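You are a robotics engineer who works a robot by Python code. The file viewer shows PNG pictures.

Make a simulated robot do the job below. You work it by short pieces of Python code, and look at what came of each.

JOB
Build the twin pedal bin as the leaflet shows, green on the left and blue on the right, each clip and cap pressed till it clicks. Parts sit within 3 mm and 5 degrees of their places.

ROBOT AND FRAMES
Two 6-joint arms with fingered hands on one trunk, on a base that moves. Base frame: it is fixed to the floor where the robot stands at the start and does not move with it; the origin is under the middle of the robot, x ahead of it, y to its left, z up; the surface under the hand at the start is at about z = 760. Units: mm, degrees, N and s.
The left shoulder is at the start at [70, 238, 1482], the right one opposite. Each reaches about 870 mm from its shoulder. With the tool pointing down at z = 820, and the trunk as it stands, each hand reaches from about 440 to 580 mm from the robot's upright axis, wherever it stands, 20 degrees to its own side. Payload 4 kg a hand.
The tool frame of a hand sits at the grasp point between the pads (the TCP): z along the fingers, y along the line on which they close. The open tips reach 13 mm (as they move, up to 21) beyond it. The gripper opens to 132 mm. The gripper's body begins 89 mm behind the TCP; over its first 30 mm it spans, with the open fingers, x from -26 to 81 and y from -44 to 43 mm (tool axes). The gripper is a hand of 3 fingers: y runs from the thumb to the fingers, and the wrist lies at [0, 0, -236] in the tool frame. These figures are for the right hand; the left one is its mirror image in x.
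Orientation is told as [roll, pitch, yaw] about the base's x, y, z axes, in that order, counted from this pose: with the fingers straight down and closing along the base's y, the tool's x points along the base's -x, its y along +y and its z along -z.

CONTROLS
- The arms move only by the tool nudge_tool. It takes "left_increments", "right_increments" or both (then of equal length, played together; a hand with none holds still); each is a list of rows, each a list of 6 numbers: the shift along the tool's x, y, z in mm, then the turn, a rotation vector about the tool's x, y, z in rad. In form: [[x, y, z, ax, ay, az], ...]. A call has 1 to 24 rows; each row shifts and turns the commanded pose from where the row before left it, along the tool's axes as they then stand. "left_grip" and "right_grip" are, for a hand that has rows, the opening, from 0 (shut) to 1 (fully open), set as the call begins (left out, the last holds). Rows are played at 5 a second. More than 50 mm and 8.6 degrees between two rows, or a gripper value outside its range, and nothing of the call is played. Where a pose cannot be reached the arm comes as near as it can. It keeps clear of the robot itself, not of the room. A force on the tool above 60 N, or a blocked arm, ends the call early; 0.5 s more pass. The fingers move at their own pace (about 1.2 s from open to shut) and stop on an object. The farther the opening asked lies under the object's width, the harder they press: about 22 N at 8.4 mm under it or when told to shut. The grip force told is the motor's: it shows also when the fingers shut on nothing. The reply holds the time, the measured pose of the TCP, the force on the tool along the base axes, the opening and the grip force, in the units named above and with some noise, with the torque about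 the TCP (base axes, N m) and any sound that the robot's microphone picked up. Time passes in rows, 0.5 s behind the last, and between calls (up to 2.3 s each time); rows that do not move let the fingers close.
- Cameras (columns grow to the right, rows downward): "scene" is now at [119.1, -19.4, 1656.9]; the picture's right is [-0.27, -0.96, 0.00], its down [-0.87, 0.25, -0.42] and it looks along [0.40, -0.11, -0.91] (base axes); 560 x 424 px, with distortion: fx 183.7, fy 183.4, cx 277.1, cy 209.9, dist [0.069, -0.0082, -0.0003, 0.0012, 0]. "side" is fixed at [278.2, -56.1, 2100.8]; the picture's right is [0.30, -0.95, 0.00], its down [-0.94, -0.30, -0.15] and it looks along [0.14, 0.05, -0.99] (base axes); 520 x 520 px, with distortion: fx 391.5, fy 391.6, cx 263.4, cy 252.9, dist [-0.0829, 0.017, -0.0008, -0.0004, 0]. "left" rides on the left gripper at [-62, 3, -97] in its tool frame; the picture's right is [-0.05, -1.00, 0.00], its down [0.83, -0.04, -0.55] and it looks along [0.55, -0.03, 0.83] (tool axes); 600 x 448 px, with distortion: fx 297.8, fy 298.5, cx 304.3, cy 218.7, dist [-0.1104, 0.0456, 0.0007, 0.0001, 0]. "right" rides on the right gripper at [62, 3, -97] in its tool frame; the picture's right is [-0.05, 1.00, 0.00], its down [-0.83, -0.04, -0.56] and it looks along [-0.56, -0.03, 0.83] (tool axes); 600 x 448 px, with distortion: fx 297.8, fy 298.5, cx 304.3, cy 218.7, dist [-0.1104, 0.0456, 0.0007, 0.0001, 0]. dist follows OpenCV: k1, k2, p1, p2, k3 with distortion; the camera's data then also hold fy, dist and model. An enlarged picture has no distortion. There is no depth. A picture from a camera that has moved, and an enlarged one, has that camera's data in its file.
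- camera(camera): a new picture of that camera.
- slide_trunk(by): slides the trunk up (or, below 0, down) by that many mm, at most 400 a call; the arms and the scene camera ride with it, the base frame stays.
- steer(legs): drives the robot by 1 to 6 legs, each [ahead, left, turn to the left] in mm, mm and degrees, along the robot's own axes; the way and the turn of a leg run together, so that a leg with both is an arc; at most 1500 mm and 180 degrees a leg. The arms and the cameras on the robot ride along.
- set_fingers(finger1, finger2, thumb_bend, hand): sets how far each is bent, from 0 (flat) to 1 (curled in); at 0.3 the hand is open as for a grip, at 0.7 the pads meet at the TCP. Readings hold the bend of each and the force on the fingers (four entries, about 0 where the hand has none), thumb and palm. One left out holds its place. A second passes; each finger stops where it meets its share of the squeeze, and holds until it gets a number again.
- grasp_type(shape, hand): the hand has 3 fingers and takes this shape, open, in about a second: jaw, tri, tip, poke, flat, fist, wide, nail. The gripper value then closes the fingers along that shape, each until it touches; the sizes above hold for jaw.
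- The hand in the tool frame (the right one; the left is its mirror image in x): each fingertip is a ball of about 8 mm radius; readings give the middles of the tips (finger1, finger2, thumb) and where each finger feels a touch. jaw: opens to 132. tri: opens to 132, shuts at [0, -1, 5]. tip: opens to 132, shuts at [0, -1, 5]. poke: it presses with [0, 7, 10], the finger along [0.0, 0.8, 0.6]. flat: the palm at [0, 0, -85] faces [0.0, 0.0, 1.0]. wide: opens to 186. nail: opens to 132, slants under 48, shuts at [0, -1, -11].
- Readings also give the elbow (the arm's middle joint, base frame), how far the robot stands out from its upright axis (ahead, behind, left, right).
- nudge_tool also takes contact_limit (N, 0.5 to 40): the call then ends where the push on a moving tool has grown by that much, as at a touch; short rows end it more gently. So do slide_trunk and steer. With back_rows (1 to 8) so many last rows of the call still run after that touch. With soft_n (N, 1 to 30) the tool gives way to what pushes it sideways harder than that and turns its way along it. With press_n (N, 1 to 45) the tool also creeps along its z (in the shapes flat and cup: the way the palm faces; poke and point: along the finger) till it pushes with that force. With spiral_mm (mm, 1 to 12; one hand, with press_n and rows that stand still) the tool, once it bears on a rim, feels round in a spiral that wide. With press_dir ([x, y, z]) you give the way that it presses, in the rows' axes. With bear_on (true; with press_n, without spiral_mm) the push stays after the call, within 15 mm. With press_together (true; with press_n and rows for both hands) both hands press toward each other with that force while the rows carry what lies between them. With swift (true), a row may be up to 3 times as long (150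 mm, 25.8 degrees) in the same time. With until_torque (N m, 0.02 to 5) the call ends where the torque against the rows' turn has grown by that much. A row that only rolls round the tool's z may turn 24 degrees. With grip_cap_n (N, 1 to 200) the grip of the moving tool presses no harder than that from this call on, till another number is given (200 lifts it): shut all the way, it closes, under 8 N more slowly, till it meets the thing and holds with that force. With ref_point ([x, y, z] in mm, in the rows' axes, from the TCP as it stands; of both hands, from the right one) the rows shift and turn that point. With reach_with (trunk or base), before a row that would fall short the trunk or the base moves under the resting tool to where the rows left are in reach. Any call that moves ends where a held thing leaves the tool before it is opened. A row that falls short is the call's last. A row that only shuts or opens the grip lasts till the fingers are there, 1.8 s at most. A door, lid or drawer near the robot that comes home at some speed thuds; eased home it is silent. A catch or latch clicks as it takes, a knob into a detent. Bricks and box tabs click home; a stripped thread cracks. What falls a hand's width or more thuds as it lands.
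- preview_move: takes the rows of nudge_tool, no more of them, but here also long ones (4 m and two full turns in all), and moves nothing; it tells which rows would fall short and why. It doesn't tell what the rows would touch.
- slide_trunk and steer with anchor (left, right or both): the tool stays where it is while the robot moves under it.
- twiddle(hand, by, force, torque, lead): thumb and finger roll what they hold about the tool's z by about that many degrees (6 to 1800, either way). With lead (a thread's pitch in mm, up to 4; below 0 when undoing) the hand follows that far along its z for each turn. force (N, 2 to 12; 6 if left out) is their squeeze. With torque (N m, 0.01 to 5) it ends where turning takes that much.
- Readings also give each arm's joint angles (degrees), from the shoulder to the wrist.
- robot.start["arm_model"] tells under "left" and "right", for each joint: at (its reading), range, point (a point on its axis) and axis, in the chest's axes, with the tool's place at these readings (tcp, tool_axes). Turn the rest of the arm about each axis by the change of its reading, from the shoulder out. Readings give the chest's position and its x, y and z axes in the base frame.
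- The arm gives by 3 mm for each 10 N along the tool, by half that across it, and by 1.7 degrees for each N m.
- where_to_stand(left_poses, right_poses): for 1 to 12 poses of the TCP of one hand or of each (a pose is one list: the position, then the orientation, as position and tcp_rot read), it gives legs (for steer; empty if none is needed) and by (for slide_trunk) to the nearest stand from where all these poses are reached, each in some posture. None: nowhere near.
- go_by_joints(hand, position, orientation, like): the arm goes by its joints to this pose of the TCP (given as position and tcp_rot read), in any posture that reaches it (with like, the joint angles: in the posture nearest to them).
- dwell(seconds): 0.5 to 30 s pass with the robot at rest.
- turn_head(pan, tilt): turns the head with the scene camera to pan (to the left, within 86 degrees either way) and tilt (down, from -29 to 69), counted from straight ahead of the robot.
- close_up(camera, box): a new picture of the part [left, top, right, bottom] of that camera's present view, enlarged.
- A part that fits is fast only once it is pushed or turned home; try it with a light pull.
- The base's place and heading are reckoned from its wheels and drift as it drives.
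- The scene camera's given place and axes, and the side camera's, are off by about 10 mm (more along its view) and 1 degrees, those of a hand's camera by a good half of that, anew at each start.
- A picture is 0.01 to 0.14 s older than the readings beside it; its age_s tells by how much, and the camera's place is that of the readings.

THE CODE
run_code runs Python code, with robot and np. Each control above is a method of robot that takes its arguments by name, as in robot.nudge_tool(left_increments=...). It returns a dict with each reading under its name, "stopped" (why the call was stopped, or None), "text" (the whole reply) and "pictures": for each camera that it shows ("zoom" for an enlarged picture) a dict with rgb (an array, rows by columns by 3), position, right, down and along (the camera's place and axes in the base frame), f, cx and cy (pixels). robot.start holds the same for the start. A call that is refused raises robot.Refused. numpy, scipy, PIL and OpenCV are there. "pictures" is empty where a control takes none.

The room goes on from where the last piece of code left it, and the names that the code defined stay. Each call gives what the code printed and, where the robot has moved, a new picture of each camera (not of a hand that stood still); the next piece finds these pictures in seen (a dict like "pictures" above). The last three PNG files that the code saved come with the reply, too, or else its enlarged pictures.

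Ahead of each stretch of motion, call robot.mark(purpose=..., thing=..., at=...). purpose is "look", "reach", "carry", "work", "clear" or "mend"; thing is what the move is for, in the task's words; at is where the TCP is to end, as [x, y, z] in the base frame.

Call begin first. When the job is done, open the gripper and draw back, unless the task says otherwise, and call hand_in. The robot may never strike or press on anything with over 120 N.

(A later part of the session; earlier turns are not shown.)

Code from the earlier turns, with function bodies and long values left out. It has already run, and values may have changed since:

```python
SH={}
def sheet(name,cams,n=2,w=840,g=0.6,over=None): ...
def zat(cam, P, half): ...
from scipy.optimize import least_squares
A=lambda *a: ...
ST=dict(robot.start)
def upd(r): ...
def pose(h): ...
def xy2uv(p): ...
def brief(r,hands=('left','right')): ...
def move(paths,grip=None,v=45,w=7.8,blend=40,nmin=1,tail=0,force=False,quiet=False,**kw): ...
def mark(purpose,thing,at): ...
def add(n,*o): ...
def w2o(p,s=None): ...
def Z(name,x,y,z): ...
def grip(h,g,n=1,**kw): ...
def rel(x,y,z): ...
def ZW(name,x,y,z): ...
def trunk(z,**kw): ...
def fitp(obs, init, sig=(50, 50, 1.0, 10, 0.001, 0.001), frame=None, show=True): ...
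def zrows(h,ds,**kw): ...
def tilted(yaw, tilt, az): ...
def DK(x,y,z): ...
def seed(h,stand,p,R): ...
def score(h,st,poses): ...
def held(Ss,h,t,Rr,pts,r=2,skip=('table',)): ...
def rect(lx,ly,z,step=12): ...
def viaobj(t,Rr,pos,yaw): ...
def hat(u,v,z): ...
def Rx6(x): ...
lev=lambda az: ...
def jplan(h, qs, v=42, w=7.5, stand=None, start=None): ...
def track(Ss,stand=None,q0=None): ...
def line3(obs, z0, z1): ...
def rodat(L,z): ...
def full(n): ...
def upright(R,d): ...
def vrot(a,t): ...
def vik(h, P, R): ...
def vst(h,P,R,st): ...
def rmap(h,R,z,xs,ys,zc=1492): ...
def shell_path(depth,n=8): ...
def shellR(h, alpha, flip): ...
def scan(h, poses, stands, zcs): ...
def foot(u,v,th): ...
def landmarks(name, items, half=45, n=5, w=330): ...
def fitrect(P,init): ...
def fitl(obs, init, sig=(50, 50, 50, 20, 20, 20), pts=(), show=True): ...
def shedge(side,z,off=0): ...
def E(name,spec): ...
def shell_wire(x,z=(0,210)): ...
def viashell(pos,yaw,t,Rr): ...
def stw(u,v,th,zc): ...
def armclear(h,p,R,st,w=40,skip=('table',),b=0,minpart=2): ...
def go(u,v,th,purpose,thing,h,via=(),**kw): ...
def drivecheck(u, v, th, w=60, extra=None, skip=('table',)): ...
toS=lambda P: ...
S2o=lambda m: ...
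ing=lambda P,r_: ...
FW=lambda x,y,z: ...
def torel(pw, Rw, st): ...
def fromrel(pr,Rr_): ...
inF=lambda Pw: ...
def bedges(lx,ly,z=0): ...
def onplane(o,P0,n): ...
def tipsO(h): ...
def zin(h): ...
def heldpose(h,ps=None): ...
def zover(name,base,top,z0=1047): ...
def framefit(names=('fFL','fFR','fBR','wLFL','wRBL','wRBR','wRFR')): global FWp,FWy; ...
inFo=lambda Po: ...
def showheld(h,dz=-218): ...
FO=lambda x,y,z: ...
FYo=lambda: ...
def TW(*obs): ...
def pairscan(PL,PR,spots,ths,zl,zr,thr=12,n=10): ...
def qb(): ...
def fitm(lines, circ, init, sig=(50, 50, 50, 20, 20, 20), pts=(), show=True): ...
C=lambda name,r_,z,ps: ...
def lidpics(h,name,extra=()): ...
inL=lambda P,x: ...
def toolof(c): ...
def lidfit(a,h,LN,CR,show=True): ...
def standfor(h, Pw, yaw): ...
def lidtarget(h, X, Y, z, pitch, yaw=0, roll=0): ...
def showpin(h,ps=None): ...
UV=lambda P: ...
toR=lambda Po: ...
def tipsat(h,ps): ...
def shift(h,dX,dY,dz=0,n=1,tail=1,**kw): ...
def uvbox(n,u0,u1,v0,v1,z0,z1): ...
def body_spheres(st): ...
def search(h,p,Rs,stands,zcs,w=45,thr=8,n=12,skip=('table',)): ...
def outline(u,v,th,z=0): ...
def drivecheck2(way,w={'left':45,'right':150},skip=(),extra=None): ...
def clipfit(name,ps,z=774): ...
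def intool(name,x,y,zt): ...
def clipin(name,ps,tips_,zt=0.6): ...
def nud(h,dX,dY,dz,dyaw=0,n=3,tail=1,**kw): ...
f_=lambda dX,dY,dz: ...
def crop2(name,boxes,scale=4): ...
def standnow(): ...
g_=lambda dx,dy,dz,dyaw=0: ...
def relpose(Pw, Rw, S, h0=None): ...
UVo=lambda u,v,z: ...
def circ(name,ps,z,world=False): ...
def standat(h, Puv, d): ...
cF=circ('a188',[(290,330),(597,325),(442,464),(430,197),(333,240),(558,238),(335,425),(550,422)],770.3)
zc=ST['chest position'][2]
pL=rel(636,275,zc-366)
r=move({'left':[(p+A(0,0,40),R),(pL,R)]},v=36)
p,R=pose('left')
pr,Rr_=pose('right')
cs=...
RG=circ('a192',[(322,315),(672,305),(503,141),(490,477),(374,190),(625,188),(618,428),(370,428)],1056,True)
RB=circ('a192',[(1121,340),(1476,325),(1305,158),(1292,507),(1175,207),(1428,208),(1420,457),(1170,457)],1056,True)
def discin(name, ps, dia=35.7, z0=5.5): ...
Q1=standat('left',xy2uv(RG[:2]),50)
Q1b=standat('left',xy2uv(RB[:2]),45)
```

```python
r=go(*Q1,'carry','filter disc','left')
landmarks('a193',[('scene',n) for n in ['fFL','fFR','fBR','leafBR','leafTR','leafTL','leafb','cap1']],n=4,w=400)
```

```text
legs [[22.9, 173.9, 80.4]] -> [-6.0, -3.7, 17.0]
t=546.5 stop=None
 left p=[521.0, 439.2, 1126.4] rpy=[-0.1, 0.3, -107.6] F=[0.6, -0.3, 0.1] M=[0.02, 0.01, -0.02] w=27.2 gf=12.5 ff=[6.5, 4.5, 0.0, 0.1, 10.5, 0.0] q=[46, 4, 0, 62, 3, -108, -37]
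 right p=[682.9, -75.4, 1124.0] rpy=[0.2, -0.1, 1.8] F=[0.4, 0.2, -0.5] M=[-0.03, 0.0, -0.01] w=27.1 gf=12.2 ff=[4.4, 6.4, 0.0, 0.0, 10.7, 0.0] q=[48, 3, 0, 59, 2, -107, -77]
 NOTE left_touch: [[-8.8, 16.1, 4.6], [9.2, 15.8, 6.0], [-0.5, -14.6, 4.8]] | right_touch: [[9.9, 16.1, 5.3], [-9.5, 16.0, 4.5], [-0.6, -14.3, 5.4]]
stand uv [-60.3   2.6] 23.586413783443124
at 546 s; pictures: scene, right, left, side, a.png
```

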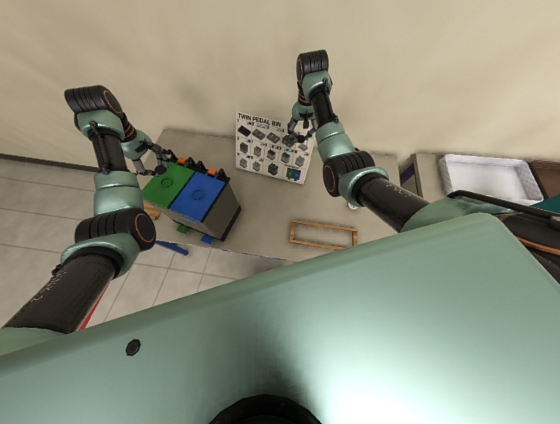

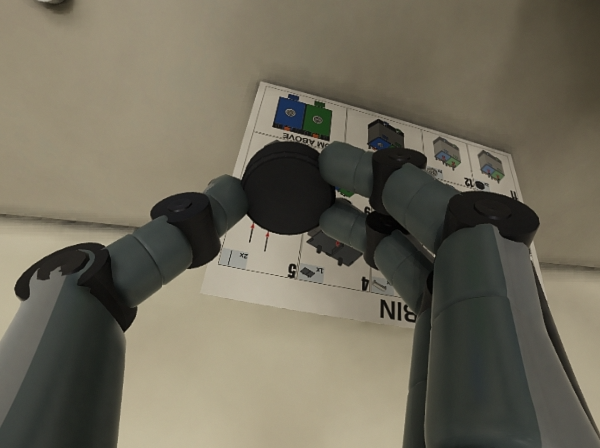

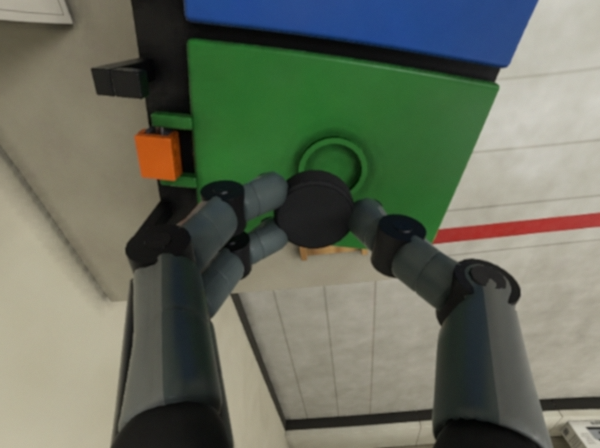

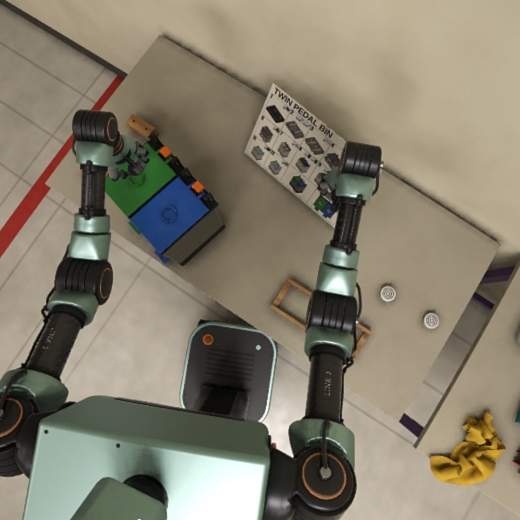

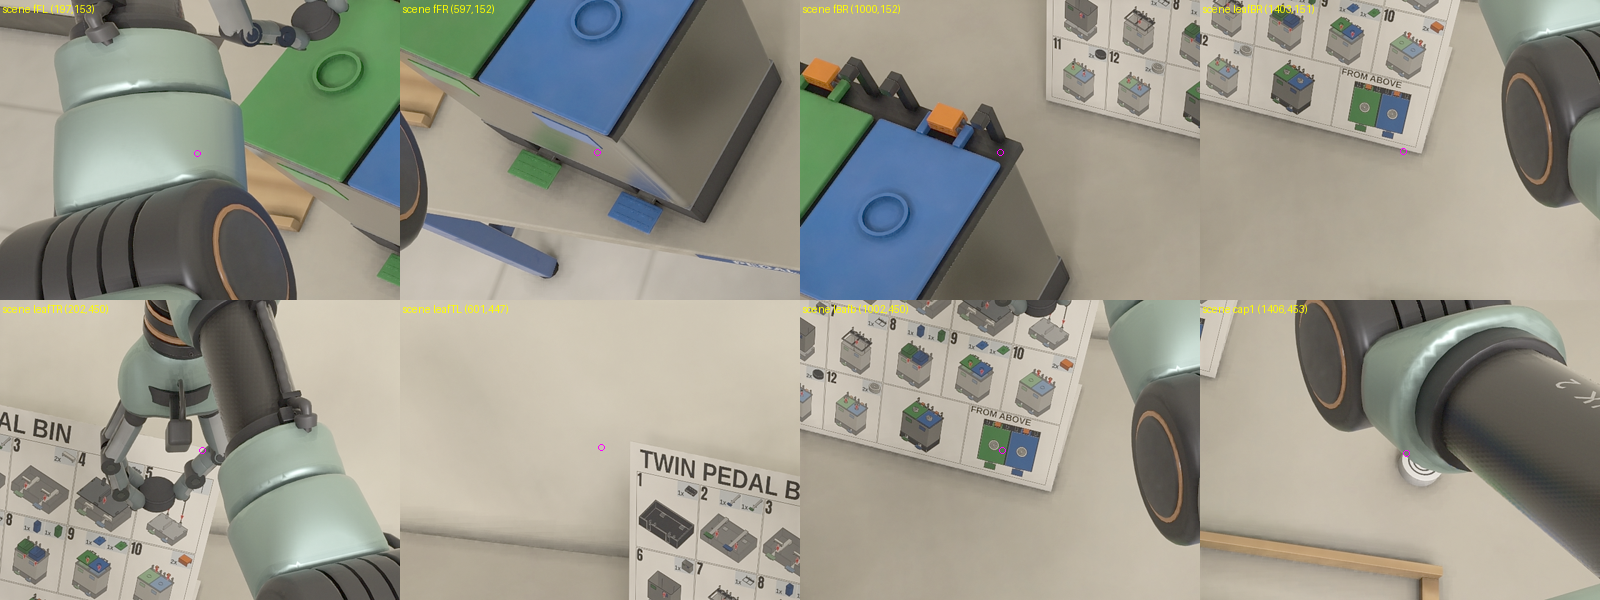

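```python
add('fFR',('a193',613,137)); add('fBR',('a193',1022,146)); add('leafBR',('a193',1421,153)); add('leafTL',('a193',630,442)); add('leafb',('a193',1021,452)); add('leafg',('a193',993,445))
qb(); framefit(); print('stand',np.round(standnow(),1),'TCP',inFo(pose('left')[0]))
cs=[zat('left',w2o(RG)+A(0,0,14),50),zat('side',RG+A(0,0,35),45)]
sheet('a',cs,2,840,g=0.5); SH['a194']=SH['a']
```

```text
stand 20 [-53.9  21.8  -7.1] rms 0.88 pose noise max [0.5 0.5 0.9 0.1 0.1 0.1]
 outlier ('leafBR', ('a142', 139, 516)) [1.2 3. ]
 outlier ('fFL', ('a142', 168, 199)) [-4.6  1.6]
 outlier ('fBR', ('a193', 1022, 146)) [-1.8 -3.4]
frame [ 482.1  339.4 1044.1] -28.802478168124644 res [ 0.  -0.5 -0.1  0.1 -0.   0.5  0.4  0.1 -0.7  0.3 -0.2  0.1  0.5 -0.5] z [1043.5 1043.4 1044.1 1044.5 1044.1 1044.1 1044.7]
stand [-62.6   1.2  25.6] TCP [   5.3   63.9 1126.4]
at 546 s; pictures: a.png
```

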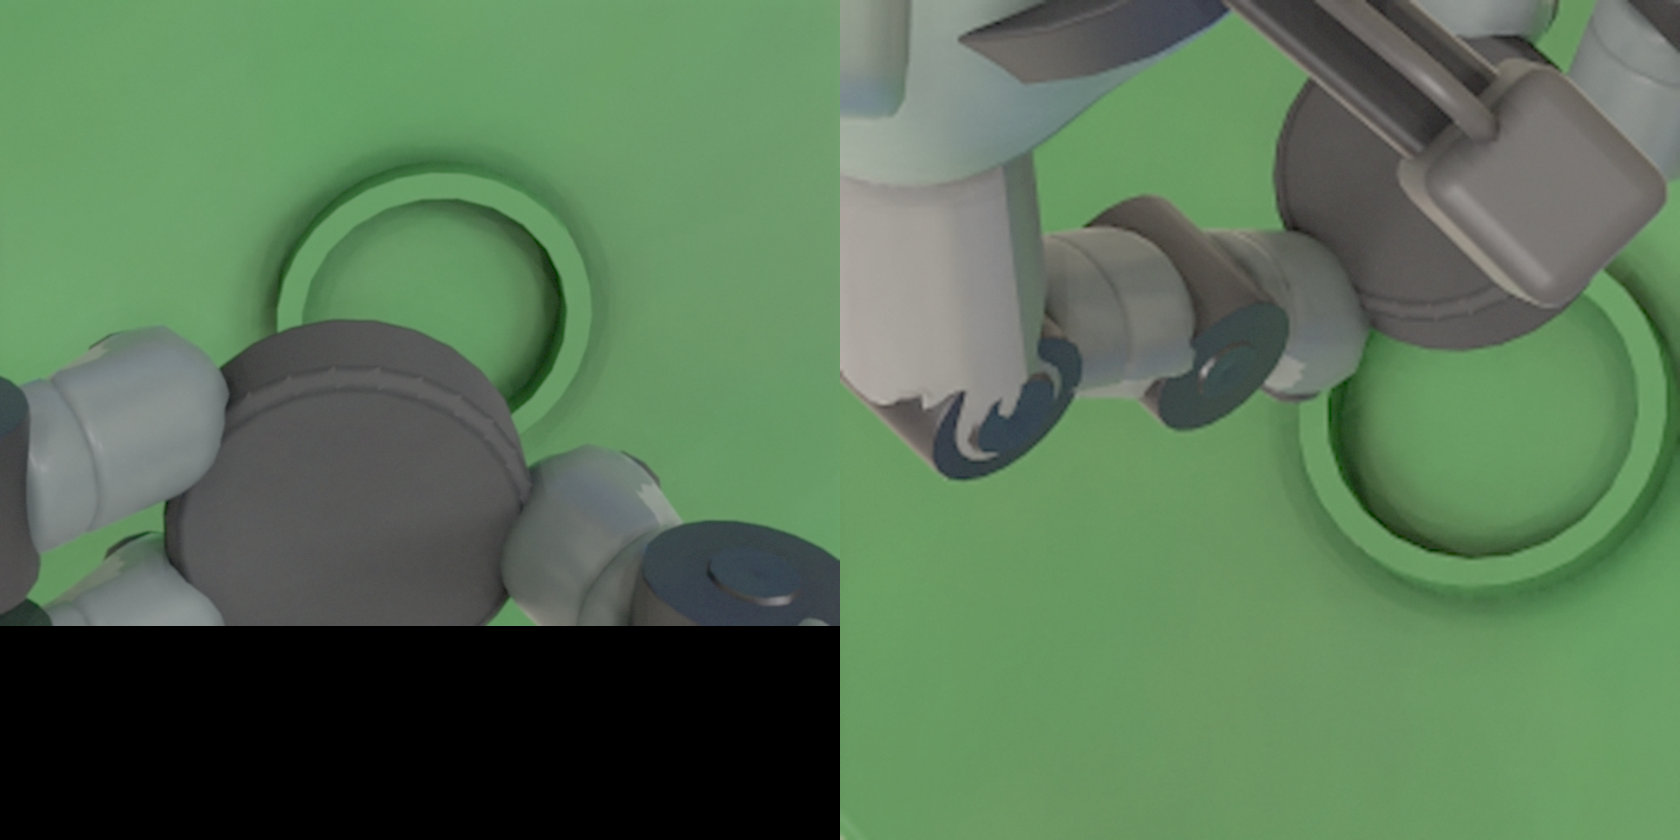

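```python
ps=toolof(SH['a194'][0][0])
for z in (1055,1058):
    ro=circ('a194',[(279,315),(440,172),(591,305),(325,215),(545,210),(545,408)],z); ri=circ('a194',[(304,315),(440,199),(566,305),(520,398),(345,232),(530,232)],z); print(z,inFo(ro),inFo(ri))
dL=discin('a194',[(165,525),(530,490),(335,367),(245,397),(462,400),(178,575),(500,597)],z0=4.3)
ro=circ('a194',[(279,315),(440,172),(591,305),(325,215),(545,210),(545,408)],1057)
d_=ro-(ps[0]+ps[1]@dL); print('shift',d_)
p,R=pose('left'); pT=A(p[0]+d_[0],p[1]+d_[1],1057+14.6+5)
r=move({'left':[(A(pT[0],pT[1],1095),R),(pT,R)]},v=16,blend=15,tail=2)
cs=[zat('left',ro,38),zat('side',RG+A(0,0,8),35),zat('scene',ro,50)]
sheet('a',cs,2,840,g=0.5); SH['a195']=SH['a']
```

```text
circle [510.7 452. ] dia 44.4 res [-0.1 -0.1  0.2  0.3 -0.2 -0.1]
circle [510.6 451.8] dia 36.9 res [ 0.1 -0.3  0.4 -0.3  0.2 -0.1]
1055 [  -9.   72. 1055.] [  -9.    71.8 1055. ]
circle [510.6 450.6] dia 43.7 res [-0.1 -0.1  0.2  0.3 -0.2 -0.1]
circle [510.6 450.4] dia 36.3 res [ 0.1 -0.3  0.4 -0.3  0.2 -0.1]
1058 [  -8.5   70.7 1058. ] [  -8.5   70.5 1058. ]
a194 in tool [0.9 1.1] dia 35.3 res [ 0.1  0.3  0.  -0.1 -0.1 -0.  -0.2]
circle [510.6 451.1] dia 43.9 res [-0.1 -0.1  0.2  0.3 -0.2 -0.1]
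shift [-11.9  11.7 -65.8]
t=548.3 stop=None
 left p=[508.8, 452.2, 1077.1] rpy=[0.0, 0.2, -107.6] F=[0.5, -1.0, 0.2] M=[0.0, -0.03, 0.02] w=27.2 gf=12.1 ff=[6.5, 4.5, 0.0, 0.0, 10.5, 0.0] q=[43, 6, 0, 59, 4, -102, -38]
 NOTE left_mean force: [-0.03, 0.17, -0.37] | left_touch: [[-8.9, 15.3, 4.3], [8.4, 15.2, 4.8], [-0.4, -15.5, 4.9]] | right_mean force: [0.32, -0.22, -0.05] | right_touch: [[9.0, 16.1, 5.0], [-9.1, 16.4, 5.1], [0.4, -15.2, 5.3]] | left joints allow a turn about the tool's z of: [130.0, -210.0]
at 548 s; pictures: scene, left, side, a.png
```

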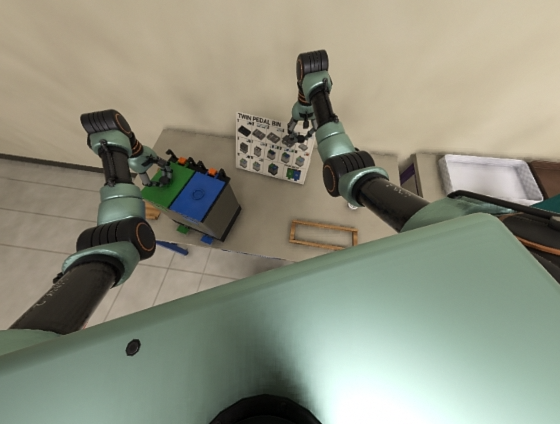

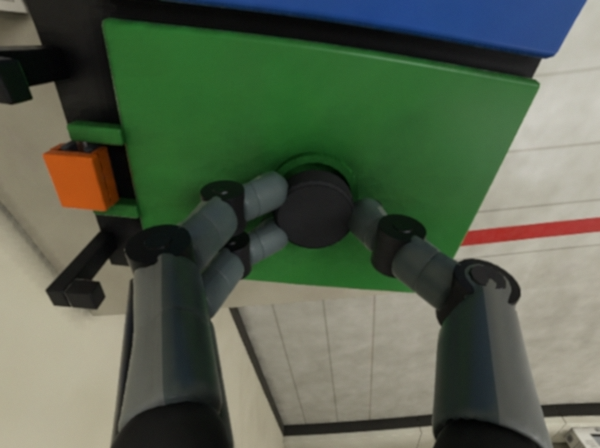

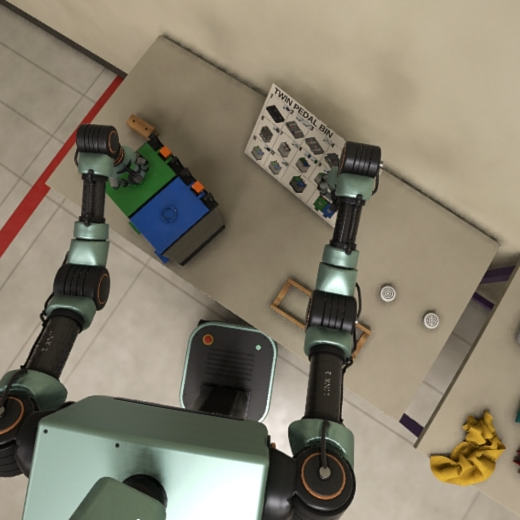

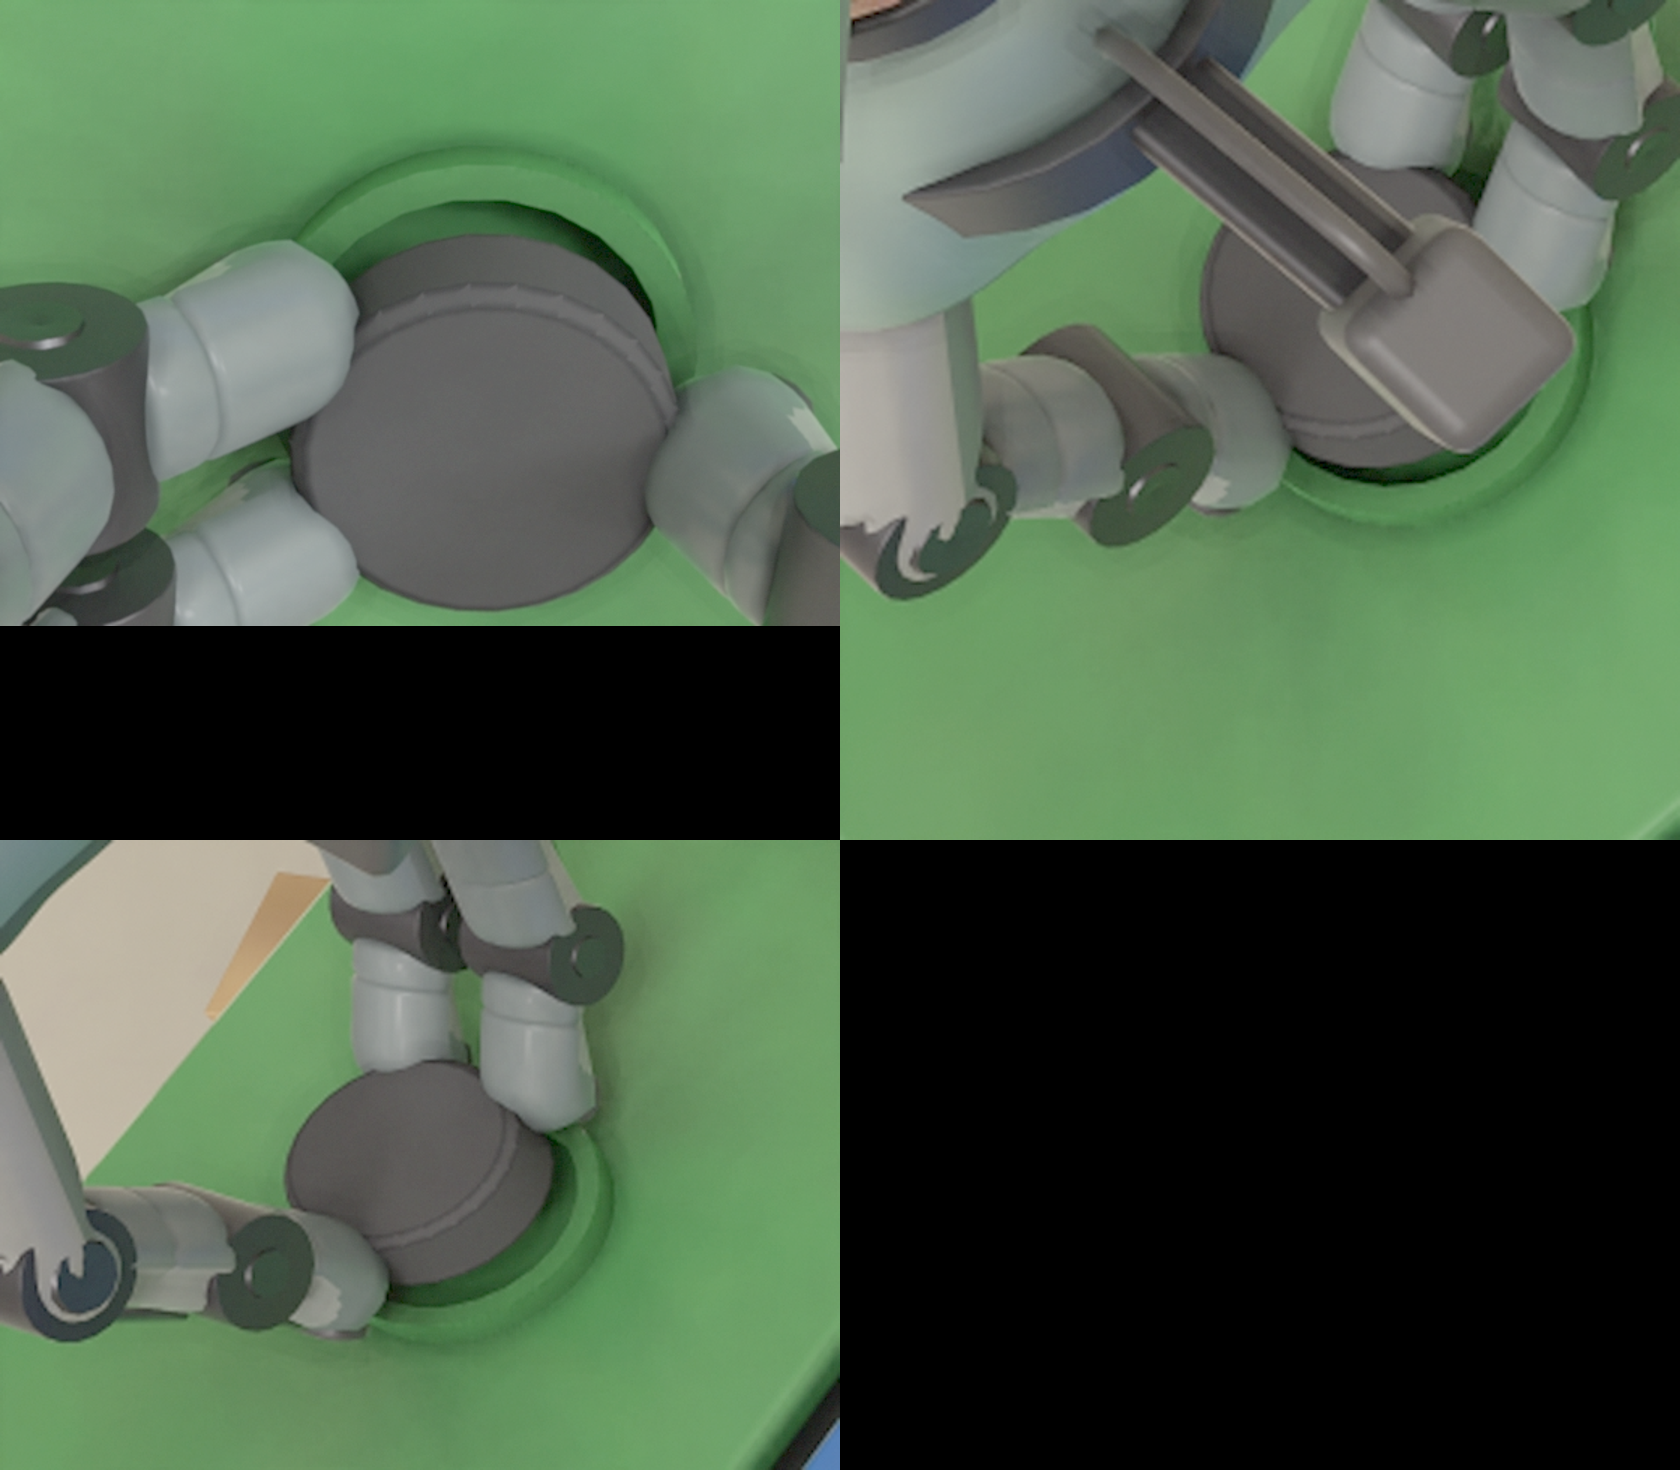

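```python
def arc(name,ps,z,rad,world=False,init=None):
    P=np.array([(w2o(ZW(name,x,y,z)) if world else Z(name,x,y,z))[:2] for x,y in ps]); s=least_squares(lambda x:np.linalg.norm(P-x,axis=1)-rad,np.array(init)[:2]); return s.x,np.abs(s.fun).max()
def offs(name,views,zr,gaps,rr=18.6,rf=17.85,init=None):
    for g in gaps:
        out=[]
        for nm,ring,flt in views:
            a_,e1=arc(name,ring,zr,rr,nm=='side',init); b_,e2=arc(name,flt,zr+g,rf,nm=='side',init); out.append('%s %s (%.1f,%.1f)'%(nm,np.round(a_-b_,2),e1,e2))
        print('gap',g,'ring - part:',' | '.join(out))
views=[('left',[(400,215),(455,201),(520,203),(590,228),(640,280),(352,245)],[(400,251),(460,235),(520,237),(590,260),(630,298),(360,275)]),
('side',[(1330,476),(1390,485),(1450,472),(1500,440),(1530,400)],[(1310,460),(1360,467),(1420,457)]),
('scene',[(430,1306),(490,1292),(545,1250),(575,1200),(570,1160)],[(420,1284),(470,1270),(520,1232),(550,1180)])]
np.set_printoptions(precision=2,suppress=True)
offs('a195',views,1056.5,(3,4.5,6,7.5),init=ro)
np.set_printoptions(precision=1,suppress=True)
```

```text
gap 3 ring - part: left [-0.12 -1.39] (0.1,0.2) | side [ 0.48 -2.01] (0.1,0.1) | scene [-1.36 -1.98] (0.3,0.3)
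gap 4.5 ring - part: left [-0.04 -0.74] (0.1,0.2) | side [ 0.71 -1.32] (0.1,0.1) | scene [-0.41 -0.92] (0.3,0.3)
gap 6 ring - part: left [ 0.04 -0.09] (0.1,0.2) | side [ 0.93 -0.64] (0.1,0.1) | scene [0.54 0.14] (0.3,0.2)
gap 7.5 ring - part: left [0.12 0.56] (0.1,0.2) | side [1.15 0.04] (0.1,0.1) | scene [1.48 1.2 ] (0.3,0.2)
at 548 s; pictures: none, as the robot has not moved
```

```python
r=upd(robot.slide_trunk(by=-8.5,contact_limit=2.5)); brief(r,['left'])
cs=[zat('left',ro,38),zat('side',RG+A(0,0,4),35),zat('scene',ro,50)]
sheet('a',cs,3,600,g=0.5); SH['a196']=SH['a']
```

```text
t=549.5 stop=the force on the tool changed by as much as was asked; the commanded pose is now the measured one
 left p=[508.6, 451.9, 1072.7] rpy=[0.1, 0.2, -107.7] F=[0.5, 0.5, 1.5] M=[0.0, -0.03, 0.02] w=27.2 gf=12.0 ff=[6.6, 5.4, 0.1, 0.0, 10.7, 0.1] q=[43, 6, 0, 59, 4, -102, -38]
 NOTE left_touch: [[-8.2, 16.3, 4.8], [8.5, 15.7, 7.2], [0.4, -15.0, 5.3]] | right_touch: [[9.1, 15.9, 5.5], [-8.4, 15.3, 5.3], [0.4, -14.8, 5.4]]
at 549 s; pictures: scene, right, left, side, a.png
```

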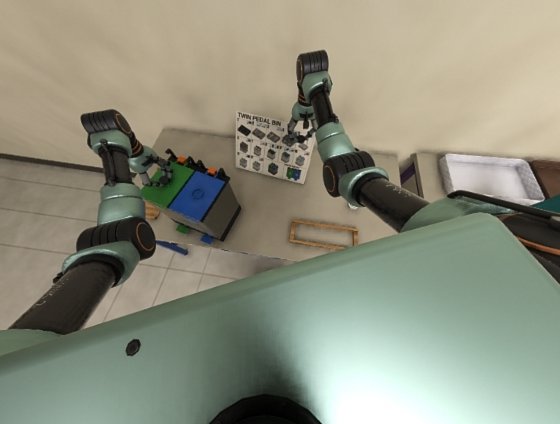

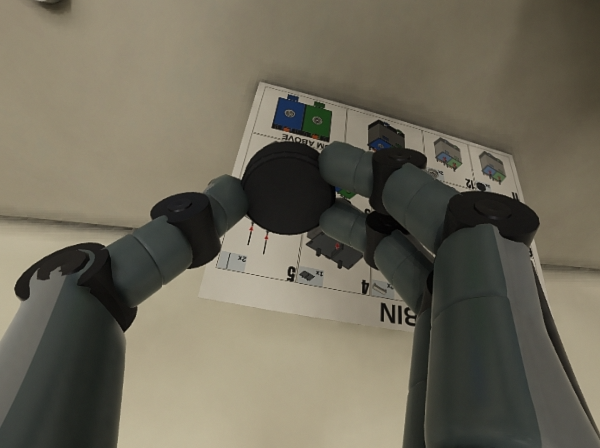

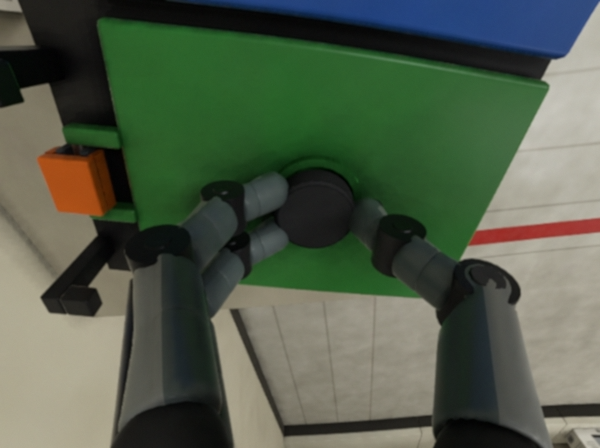

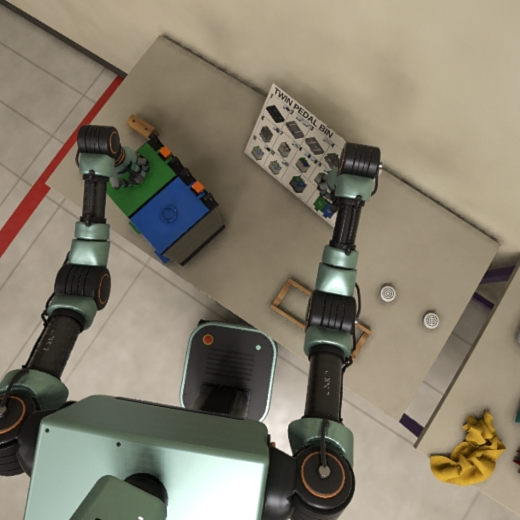

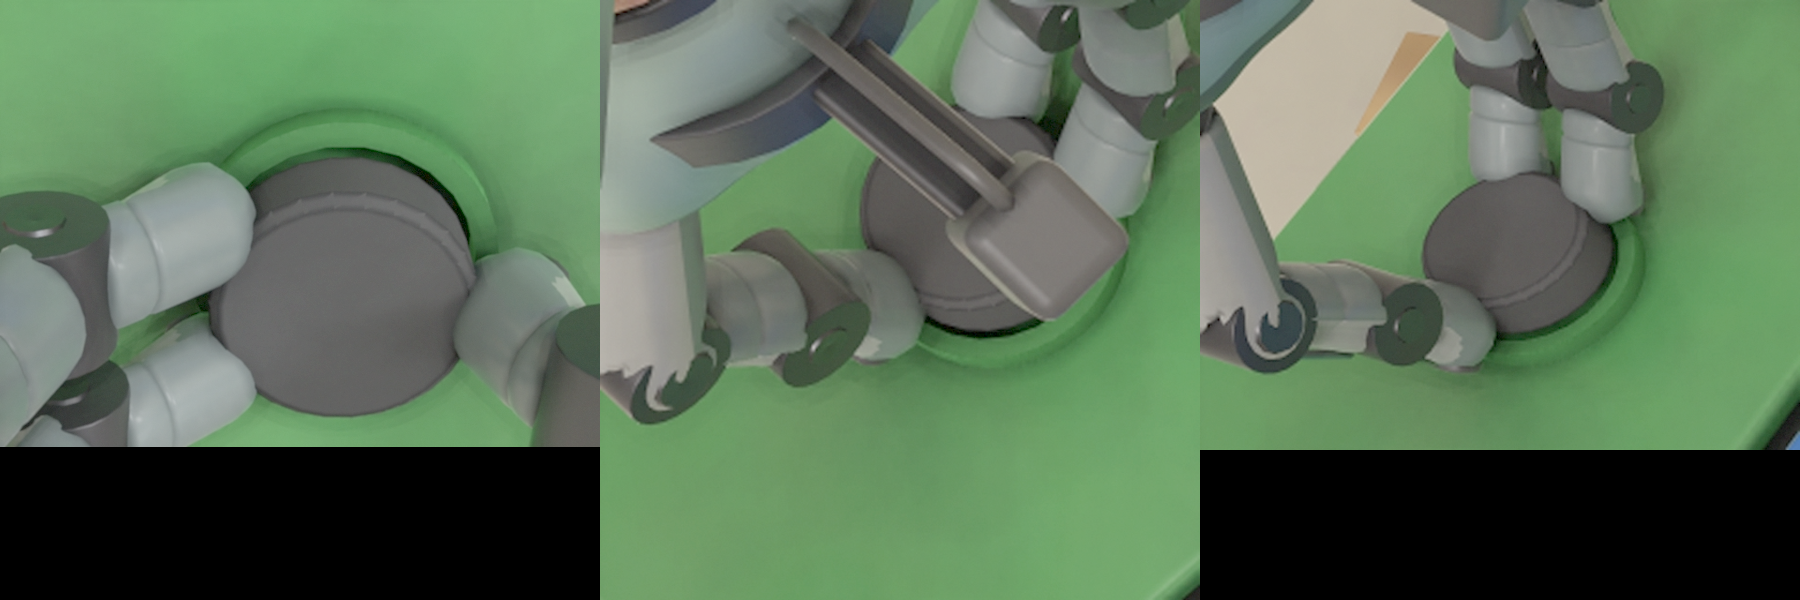

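```python
views=[('left',[(280,160),(320,148),(370,149),(420,168),(455,200),(472,245)],[(280,168),(325,157),(370,158),(415,176),(448,208),(466,248)]),
('side',[(935,326),(975,339),(1010,336),(1043,324)],[(938,321),(975,332),(1008,329),(1030,321)]),
('scene',[(1510,340),(1550,334),(1590,309),(1613,275),(1617,245)],[(1505,333),(1545,327),(1585,303),(1608,272),(1613,245)])]
np.set_printoptions(precision=2,suppress=True)
offs('a196',views,1056.5,(-1,0,1,2),init=ro)
np.set_printoptions(precision=1,suppress=True)
```

```text
gap -1 ring - part: left [-0.34 -0.95] (0.1,0.3) | side [-0.38 -1.13] (0.1,0.1) | scene [-1.88 -1.35] (0.2,0.1)
gap 0 ring - part: left [-0.34 -0.49] (0.1,0.3) | side [-0.23 -0.68] (0.1,0.1) | scene [-1.25 -0.64] (0.2,0.1)
gap 1 ring - part: left [-0.35 -0.03] (0.1,0.2) | side [-0.08 -0.23] (0.1,0.1) | scene [-0.62  0.06] (0.2,0.1)
gap 2 ring - part: left [-0.35  0.43] (0.1,0.2) | side [0.07 0.23] (0.1,0.1) | scene [0.01 0.76] (0.2,0.1)
at 549 s; pictures: none, as the robot has not moved
```

```python
mark('clear','filter disc',pose('left')[0])
r=grip('left',44/186)
cs=[zat('left',ro,38),zat('side',RG+A(0,0,4),35),zat('scene',ro,50)]
sheet('a',cs,3,600,g=0.5); SH['a197']=SH['a']
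```

```text
t=550.6 stop=None
 left p=[507.8, 451.2, 1072.6] rpy=[0.0, 0.2, -107.6] F=[0.3, -0.1, -0.4] M=[0.02, 0.0, -0.01] w=44.2 gf=0.1 ff=[0.0, 0.0, 0.0, 0.1, 0.0, 0.0] q=[43, 6, 0, 59, 4, -102, -37]
 NOTE left_mean force: [-0.03, 0.25, 0.55] | right_mean force: [0.17, -0.09, -0.02] | right_touch: [[9.0, 16.1, 4.6], [-8.8, 15.4, 5.1], [0.2, -15.5, 5.1]] | left joints allow a turn about the tool's z of: [130.0, -210.0]
  tips [[-11.9, 29.4, 5.1], [12.5, 31.1, 5.5], [-0.1, -31.3, 4.2]] bend [0.57, 0.56, 0.57]
at 551 s; pictures: scene, left, side, a.png
```

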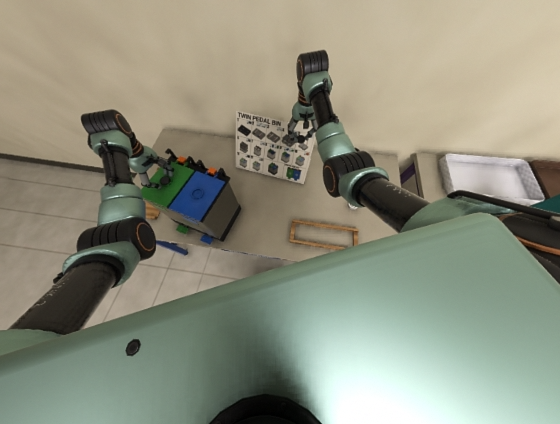

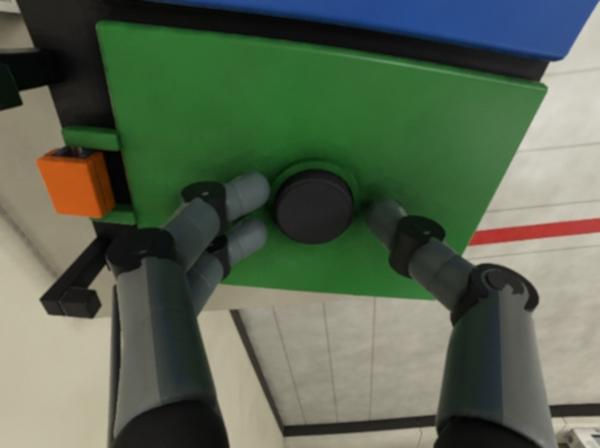

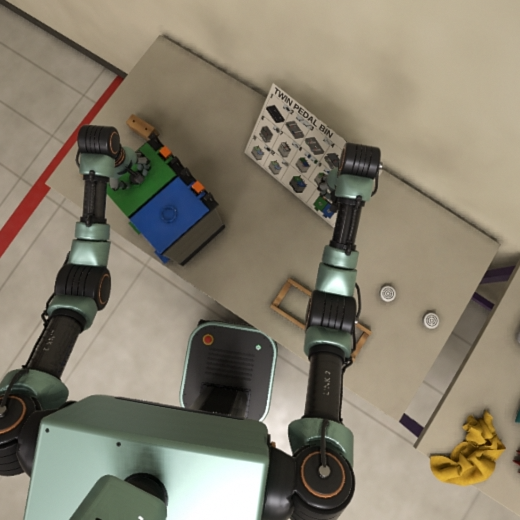

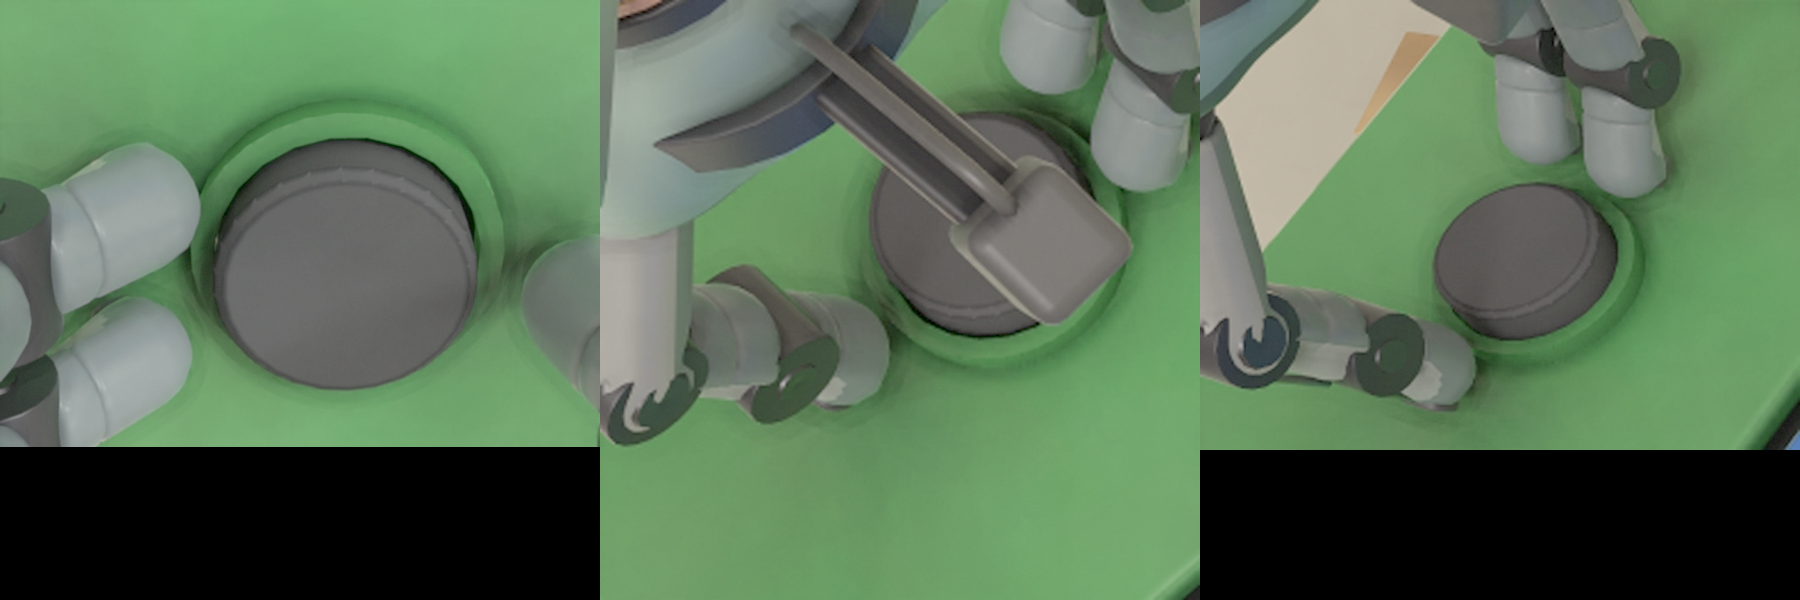

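```python
cs=[zat('left',ro+A(0,0,2),30),zat('scene',ro,30)]
sheet('a',cs,2,840,g=0.45); SH['a198']=SH['a']
```

```text
at 551 s; pictures: a.png
```

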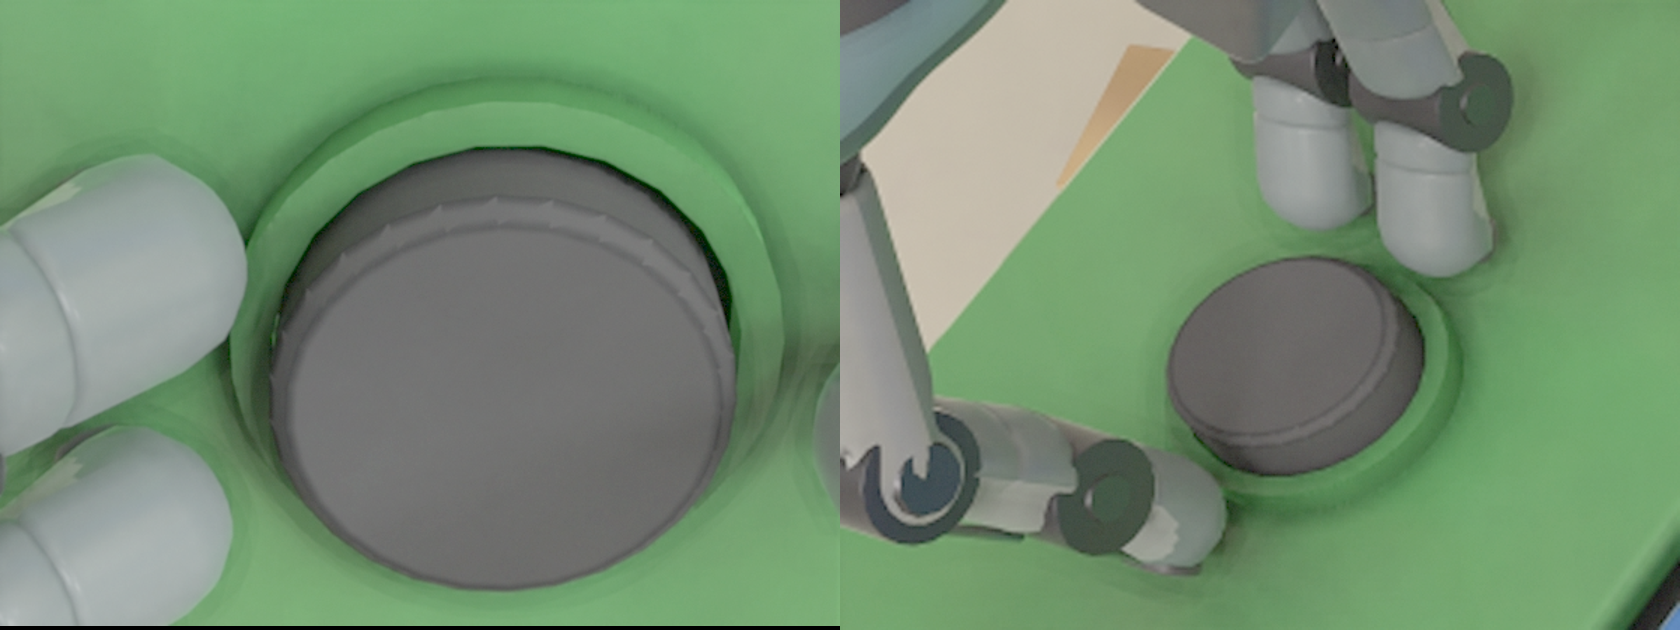

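```python
rimL=[(498,198),(551,200),(604,214),(651,239),(690,272),(440,206),(389,225),(344,254),(310,292),(271,400),(734,385),(505,590),(340,532),(670,525)]
rimS=[(1167,370),(1245,449),(1300,443),(1350,418),(1390,365),(1398,310),(1310,256),(1230,281),(1185,420)]
ringL=[(455,149),(510,146),(565,149),(620,168),(680,208),(350,192),(300,250),(728,300)]; ringS=[(1235,471),(1285,475),(1340,462),(1390,425),(1421,375),(1420,325)]
for nm,rim,rg in (('left',rimL,ringL),('scene',rimS,ringS)):
    a_,_=arc('a198',rg,1056.5,18.6,init=ro)
    for h_ in (5,6,7,8):
        b_,e=arc('a198',rim,1056.5+h_,17.85,init=ro); print(nm,h_,np.round(b_-a_,2),round(e,2))
x=fitm([],[(17.85,0,('a198',*q)) for q in rimL+rimS],[ro[0],ro[1],1063,0,0,0],sig=(20,20,20,0.01,20,20))
# ring wall height
a_,_=arc('a198',[(455,104),(510,101),(570,104),(630,122),(700,165),(330,155),(260,235)],1056.5,22.1,init=ro)
for h_ in (3,4,5): print(h_,[round(float(np.linalg.norm(Z('a198',x_,y_,1056.5-h_)[:2]-a_)),1) for x_,y_ in [(510,76),(440,82),(600,86)]])
```

```text
left 5 [0.4 1.5] 1.08
left 6 [0.3 0.9] 0.83
left 7 [0.2 0.4] 0.57
left 8 [ 0.1 -0.1] 0.31
scene 5 [1.2 0.8] 0.44
scene 6 [0.5 0.1] 0.42
scene 7 [-0.1 -0.7] 0.4
scene 8 [-0.8 -1.4] 0.38
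fit [ 510.7  452.  1063.5   -0.    -0.9    0.7] +- [0.2 0.3 0.5 0.  1.1 1.2] 
 res [-0.4, -0.3, -0.2, -0.1, 0.1, -0.4, -0.3, -0.3, -0.4, -0.0, 0.4, 0.5, -0.0, 0.6, -1.0, -0.2, 0.2, 0.6, 0.5, 1.2, 0.3, -0.5, -1.1]
3 [22.7, 22.8, 22.9]
4 [22.3, 22.4, 22.6]
5 [21.9, 22.0, 22.2]
at 551 s; pictures: none, as the robot has not moved
```

```python
p,R=pose('left'); pr,Rr_=pose('right')
mark('clear','filter disc',A(p[0],p[1],1124))
r=move({'left':[(A(p[0],p[1],1124),R)],'right':[(A(pr[0],pr[1],1125),Rr_)]},v=25,grip={'left':70/186})
Q2=standat('right',xy2uv(RB[:2]),46); print(Q2); drivecheck2([Q2],w={'left':70,'right':28})
r=go(*Q2,'carry','filter disc','right')
landmarks('a199',[('scene',n) for n in ['fFL','fFR','fBR','leafBR','leafTR','leafTL','leafb','leafBL']],n=4,w=400)
```

```text
t=551.7 stop=None
 left p=[508.1, 449.2, 1123.6] rpy=[0.1, 0.2, -107.6] F=[-0.1, 0.3, -0.1] M=[-0.01, -0.02, 0.0] w=69.4 gf=0.0 ff=[0.0, 0.0, 0.0, 0.1, 0.0, 0.1] q=[45, 6, 0, 65, 4, -110, -37]
 right p=[683.2, -73.2, 1124.0] rpy=[0.1, -0.1, 1.8] F=[-0.4, 0.2, -0.8] M=[0.04, 0.0, 0.01] w=27.1 gf=12.1 ff=[4.4, 6.3, 0.0, 0.0, 10.6, 0.0] q=[48, 3, 0, 60, 2, -108, -77]
 NOTE right_touch: [[8.6, 16.7, 5.0], [-8.8, 15.9, 4.9], [-0.4, -14.7, 5.0]] | left joints allow a turn about the tool's z of: [130.0, -210.0] | right joints allow a turn about the tool's z of: [240.0, -90.0]
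(-133.9077921224548, -107.36471718619305, 68.76655888916277)
drive clearance [(('right', 'post3'), (16, 0, 0, 0.79)), (('left', 'bin'), (54, 0, 0, 0.0)), (('right', 'bin'), (54, 0, 0, 0.79)), (('right', 'post2'), (58, 0, 0, 0.79)), (('left', 'post0'), (61, 0, 0, 0.0)), (('left', 'post1'), (61, 0, 0, 0.0)), (('right', 'leaf'), (180, 0, 0, 0.0))]
legs [[-131.3, -22.1, 43.1]] -> [-95.1, -104.2, 59.2]
t=554.7 stop=None
 left p=[-21.0, 580.6, 1123.3] rpy=[0.1, 0.1, -65.4] F=[-0.3, -0.8, -0.7] M=[0.0, 0.0, 0.01] w=69.5 gf=0.0 ff=[0.1, 0.0, 0.1, 0.0, 0.1, 0.1] q=[45, 6, 0, 65, 4, -110, -37]
 right p=[461.3, 310.2, 1125.9] rpy=[0.0, 0.0, 44.0] F=[0.1, -0.6, 0.1] M=[0.03, 0.03, 0.01] w=26.2 gf=8.1 ff=[3.3, 4.5, 0.0, 0.0, 7.6, 0.0] q=[48, 3, 0, 60, 2, -108, -77]
 NOTE right_touch: [[9.1, 16.0, 6.4], [-9.5, 15.9, 4.7], [-1.1, -14.5, 5.1]]
stand uv [-135.6 -111.5] 67.8346903631498
at 555 s; pictures: scene, right, left, side, a.png
```

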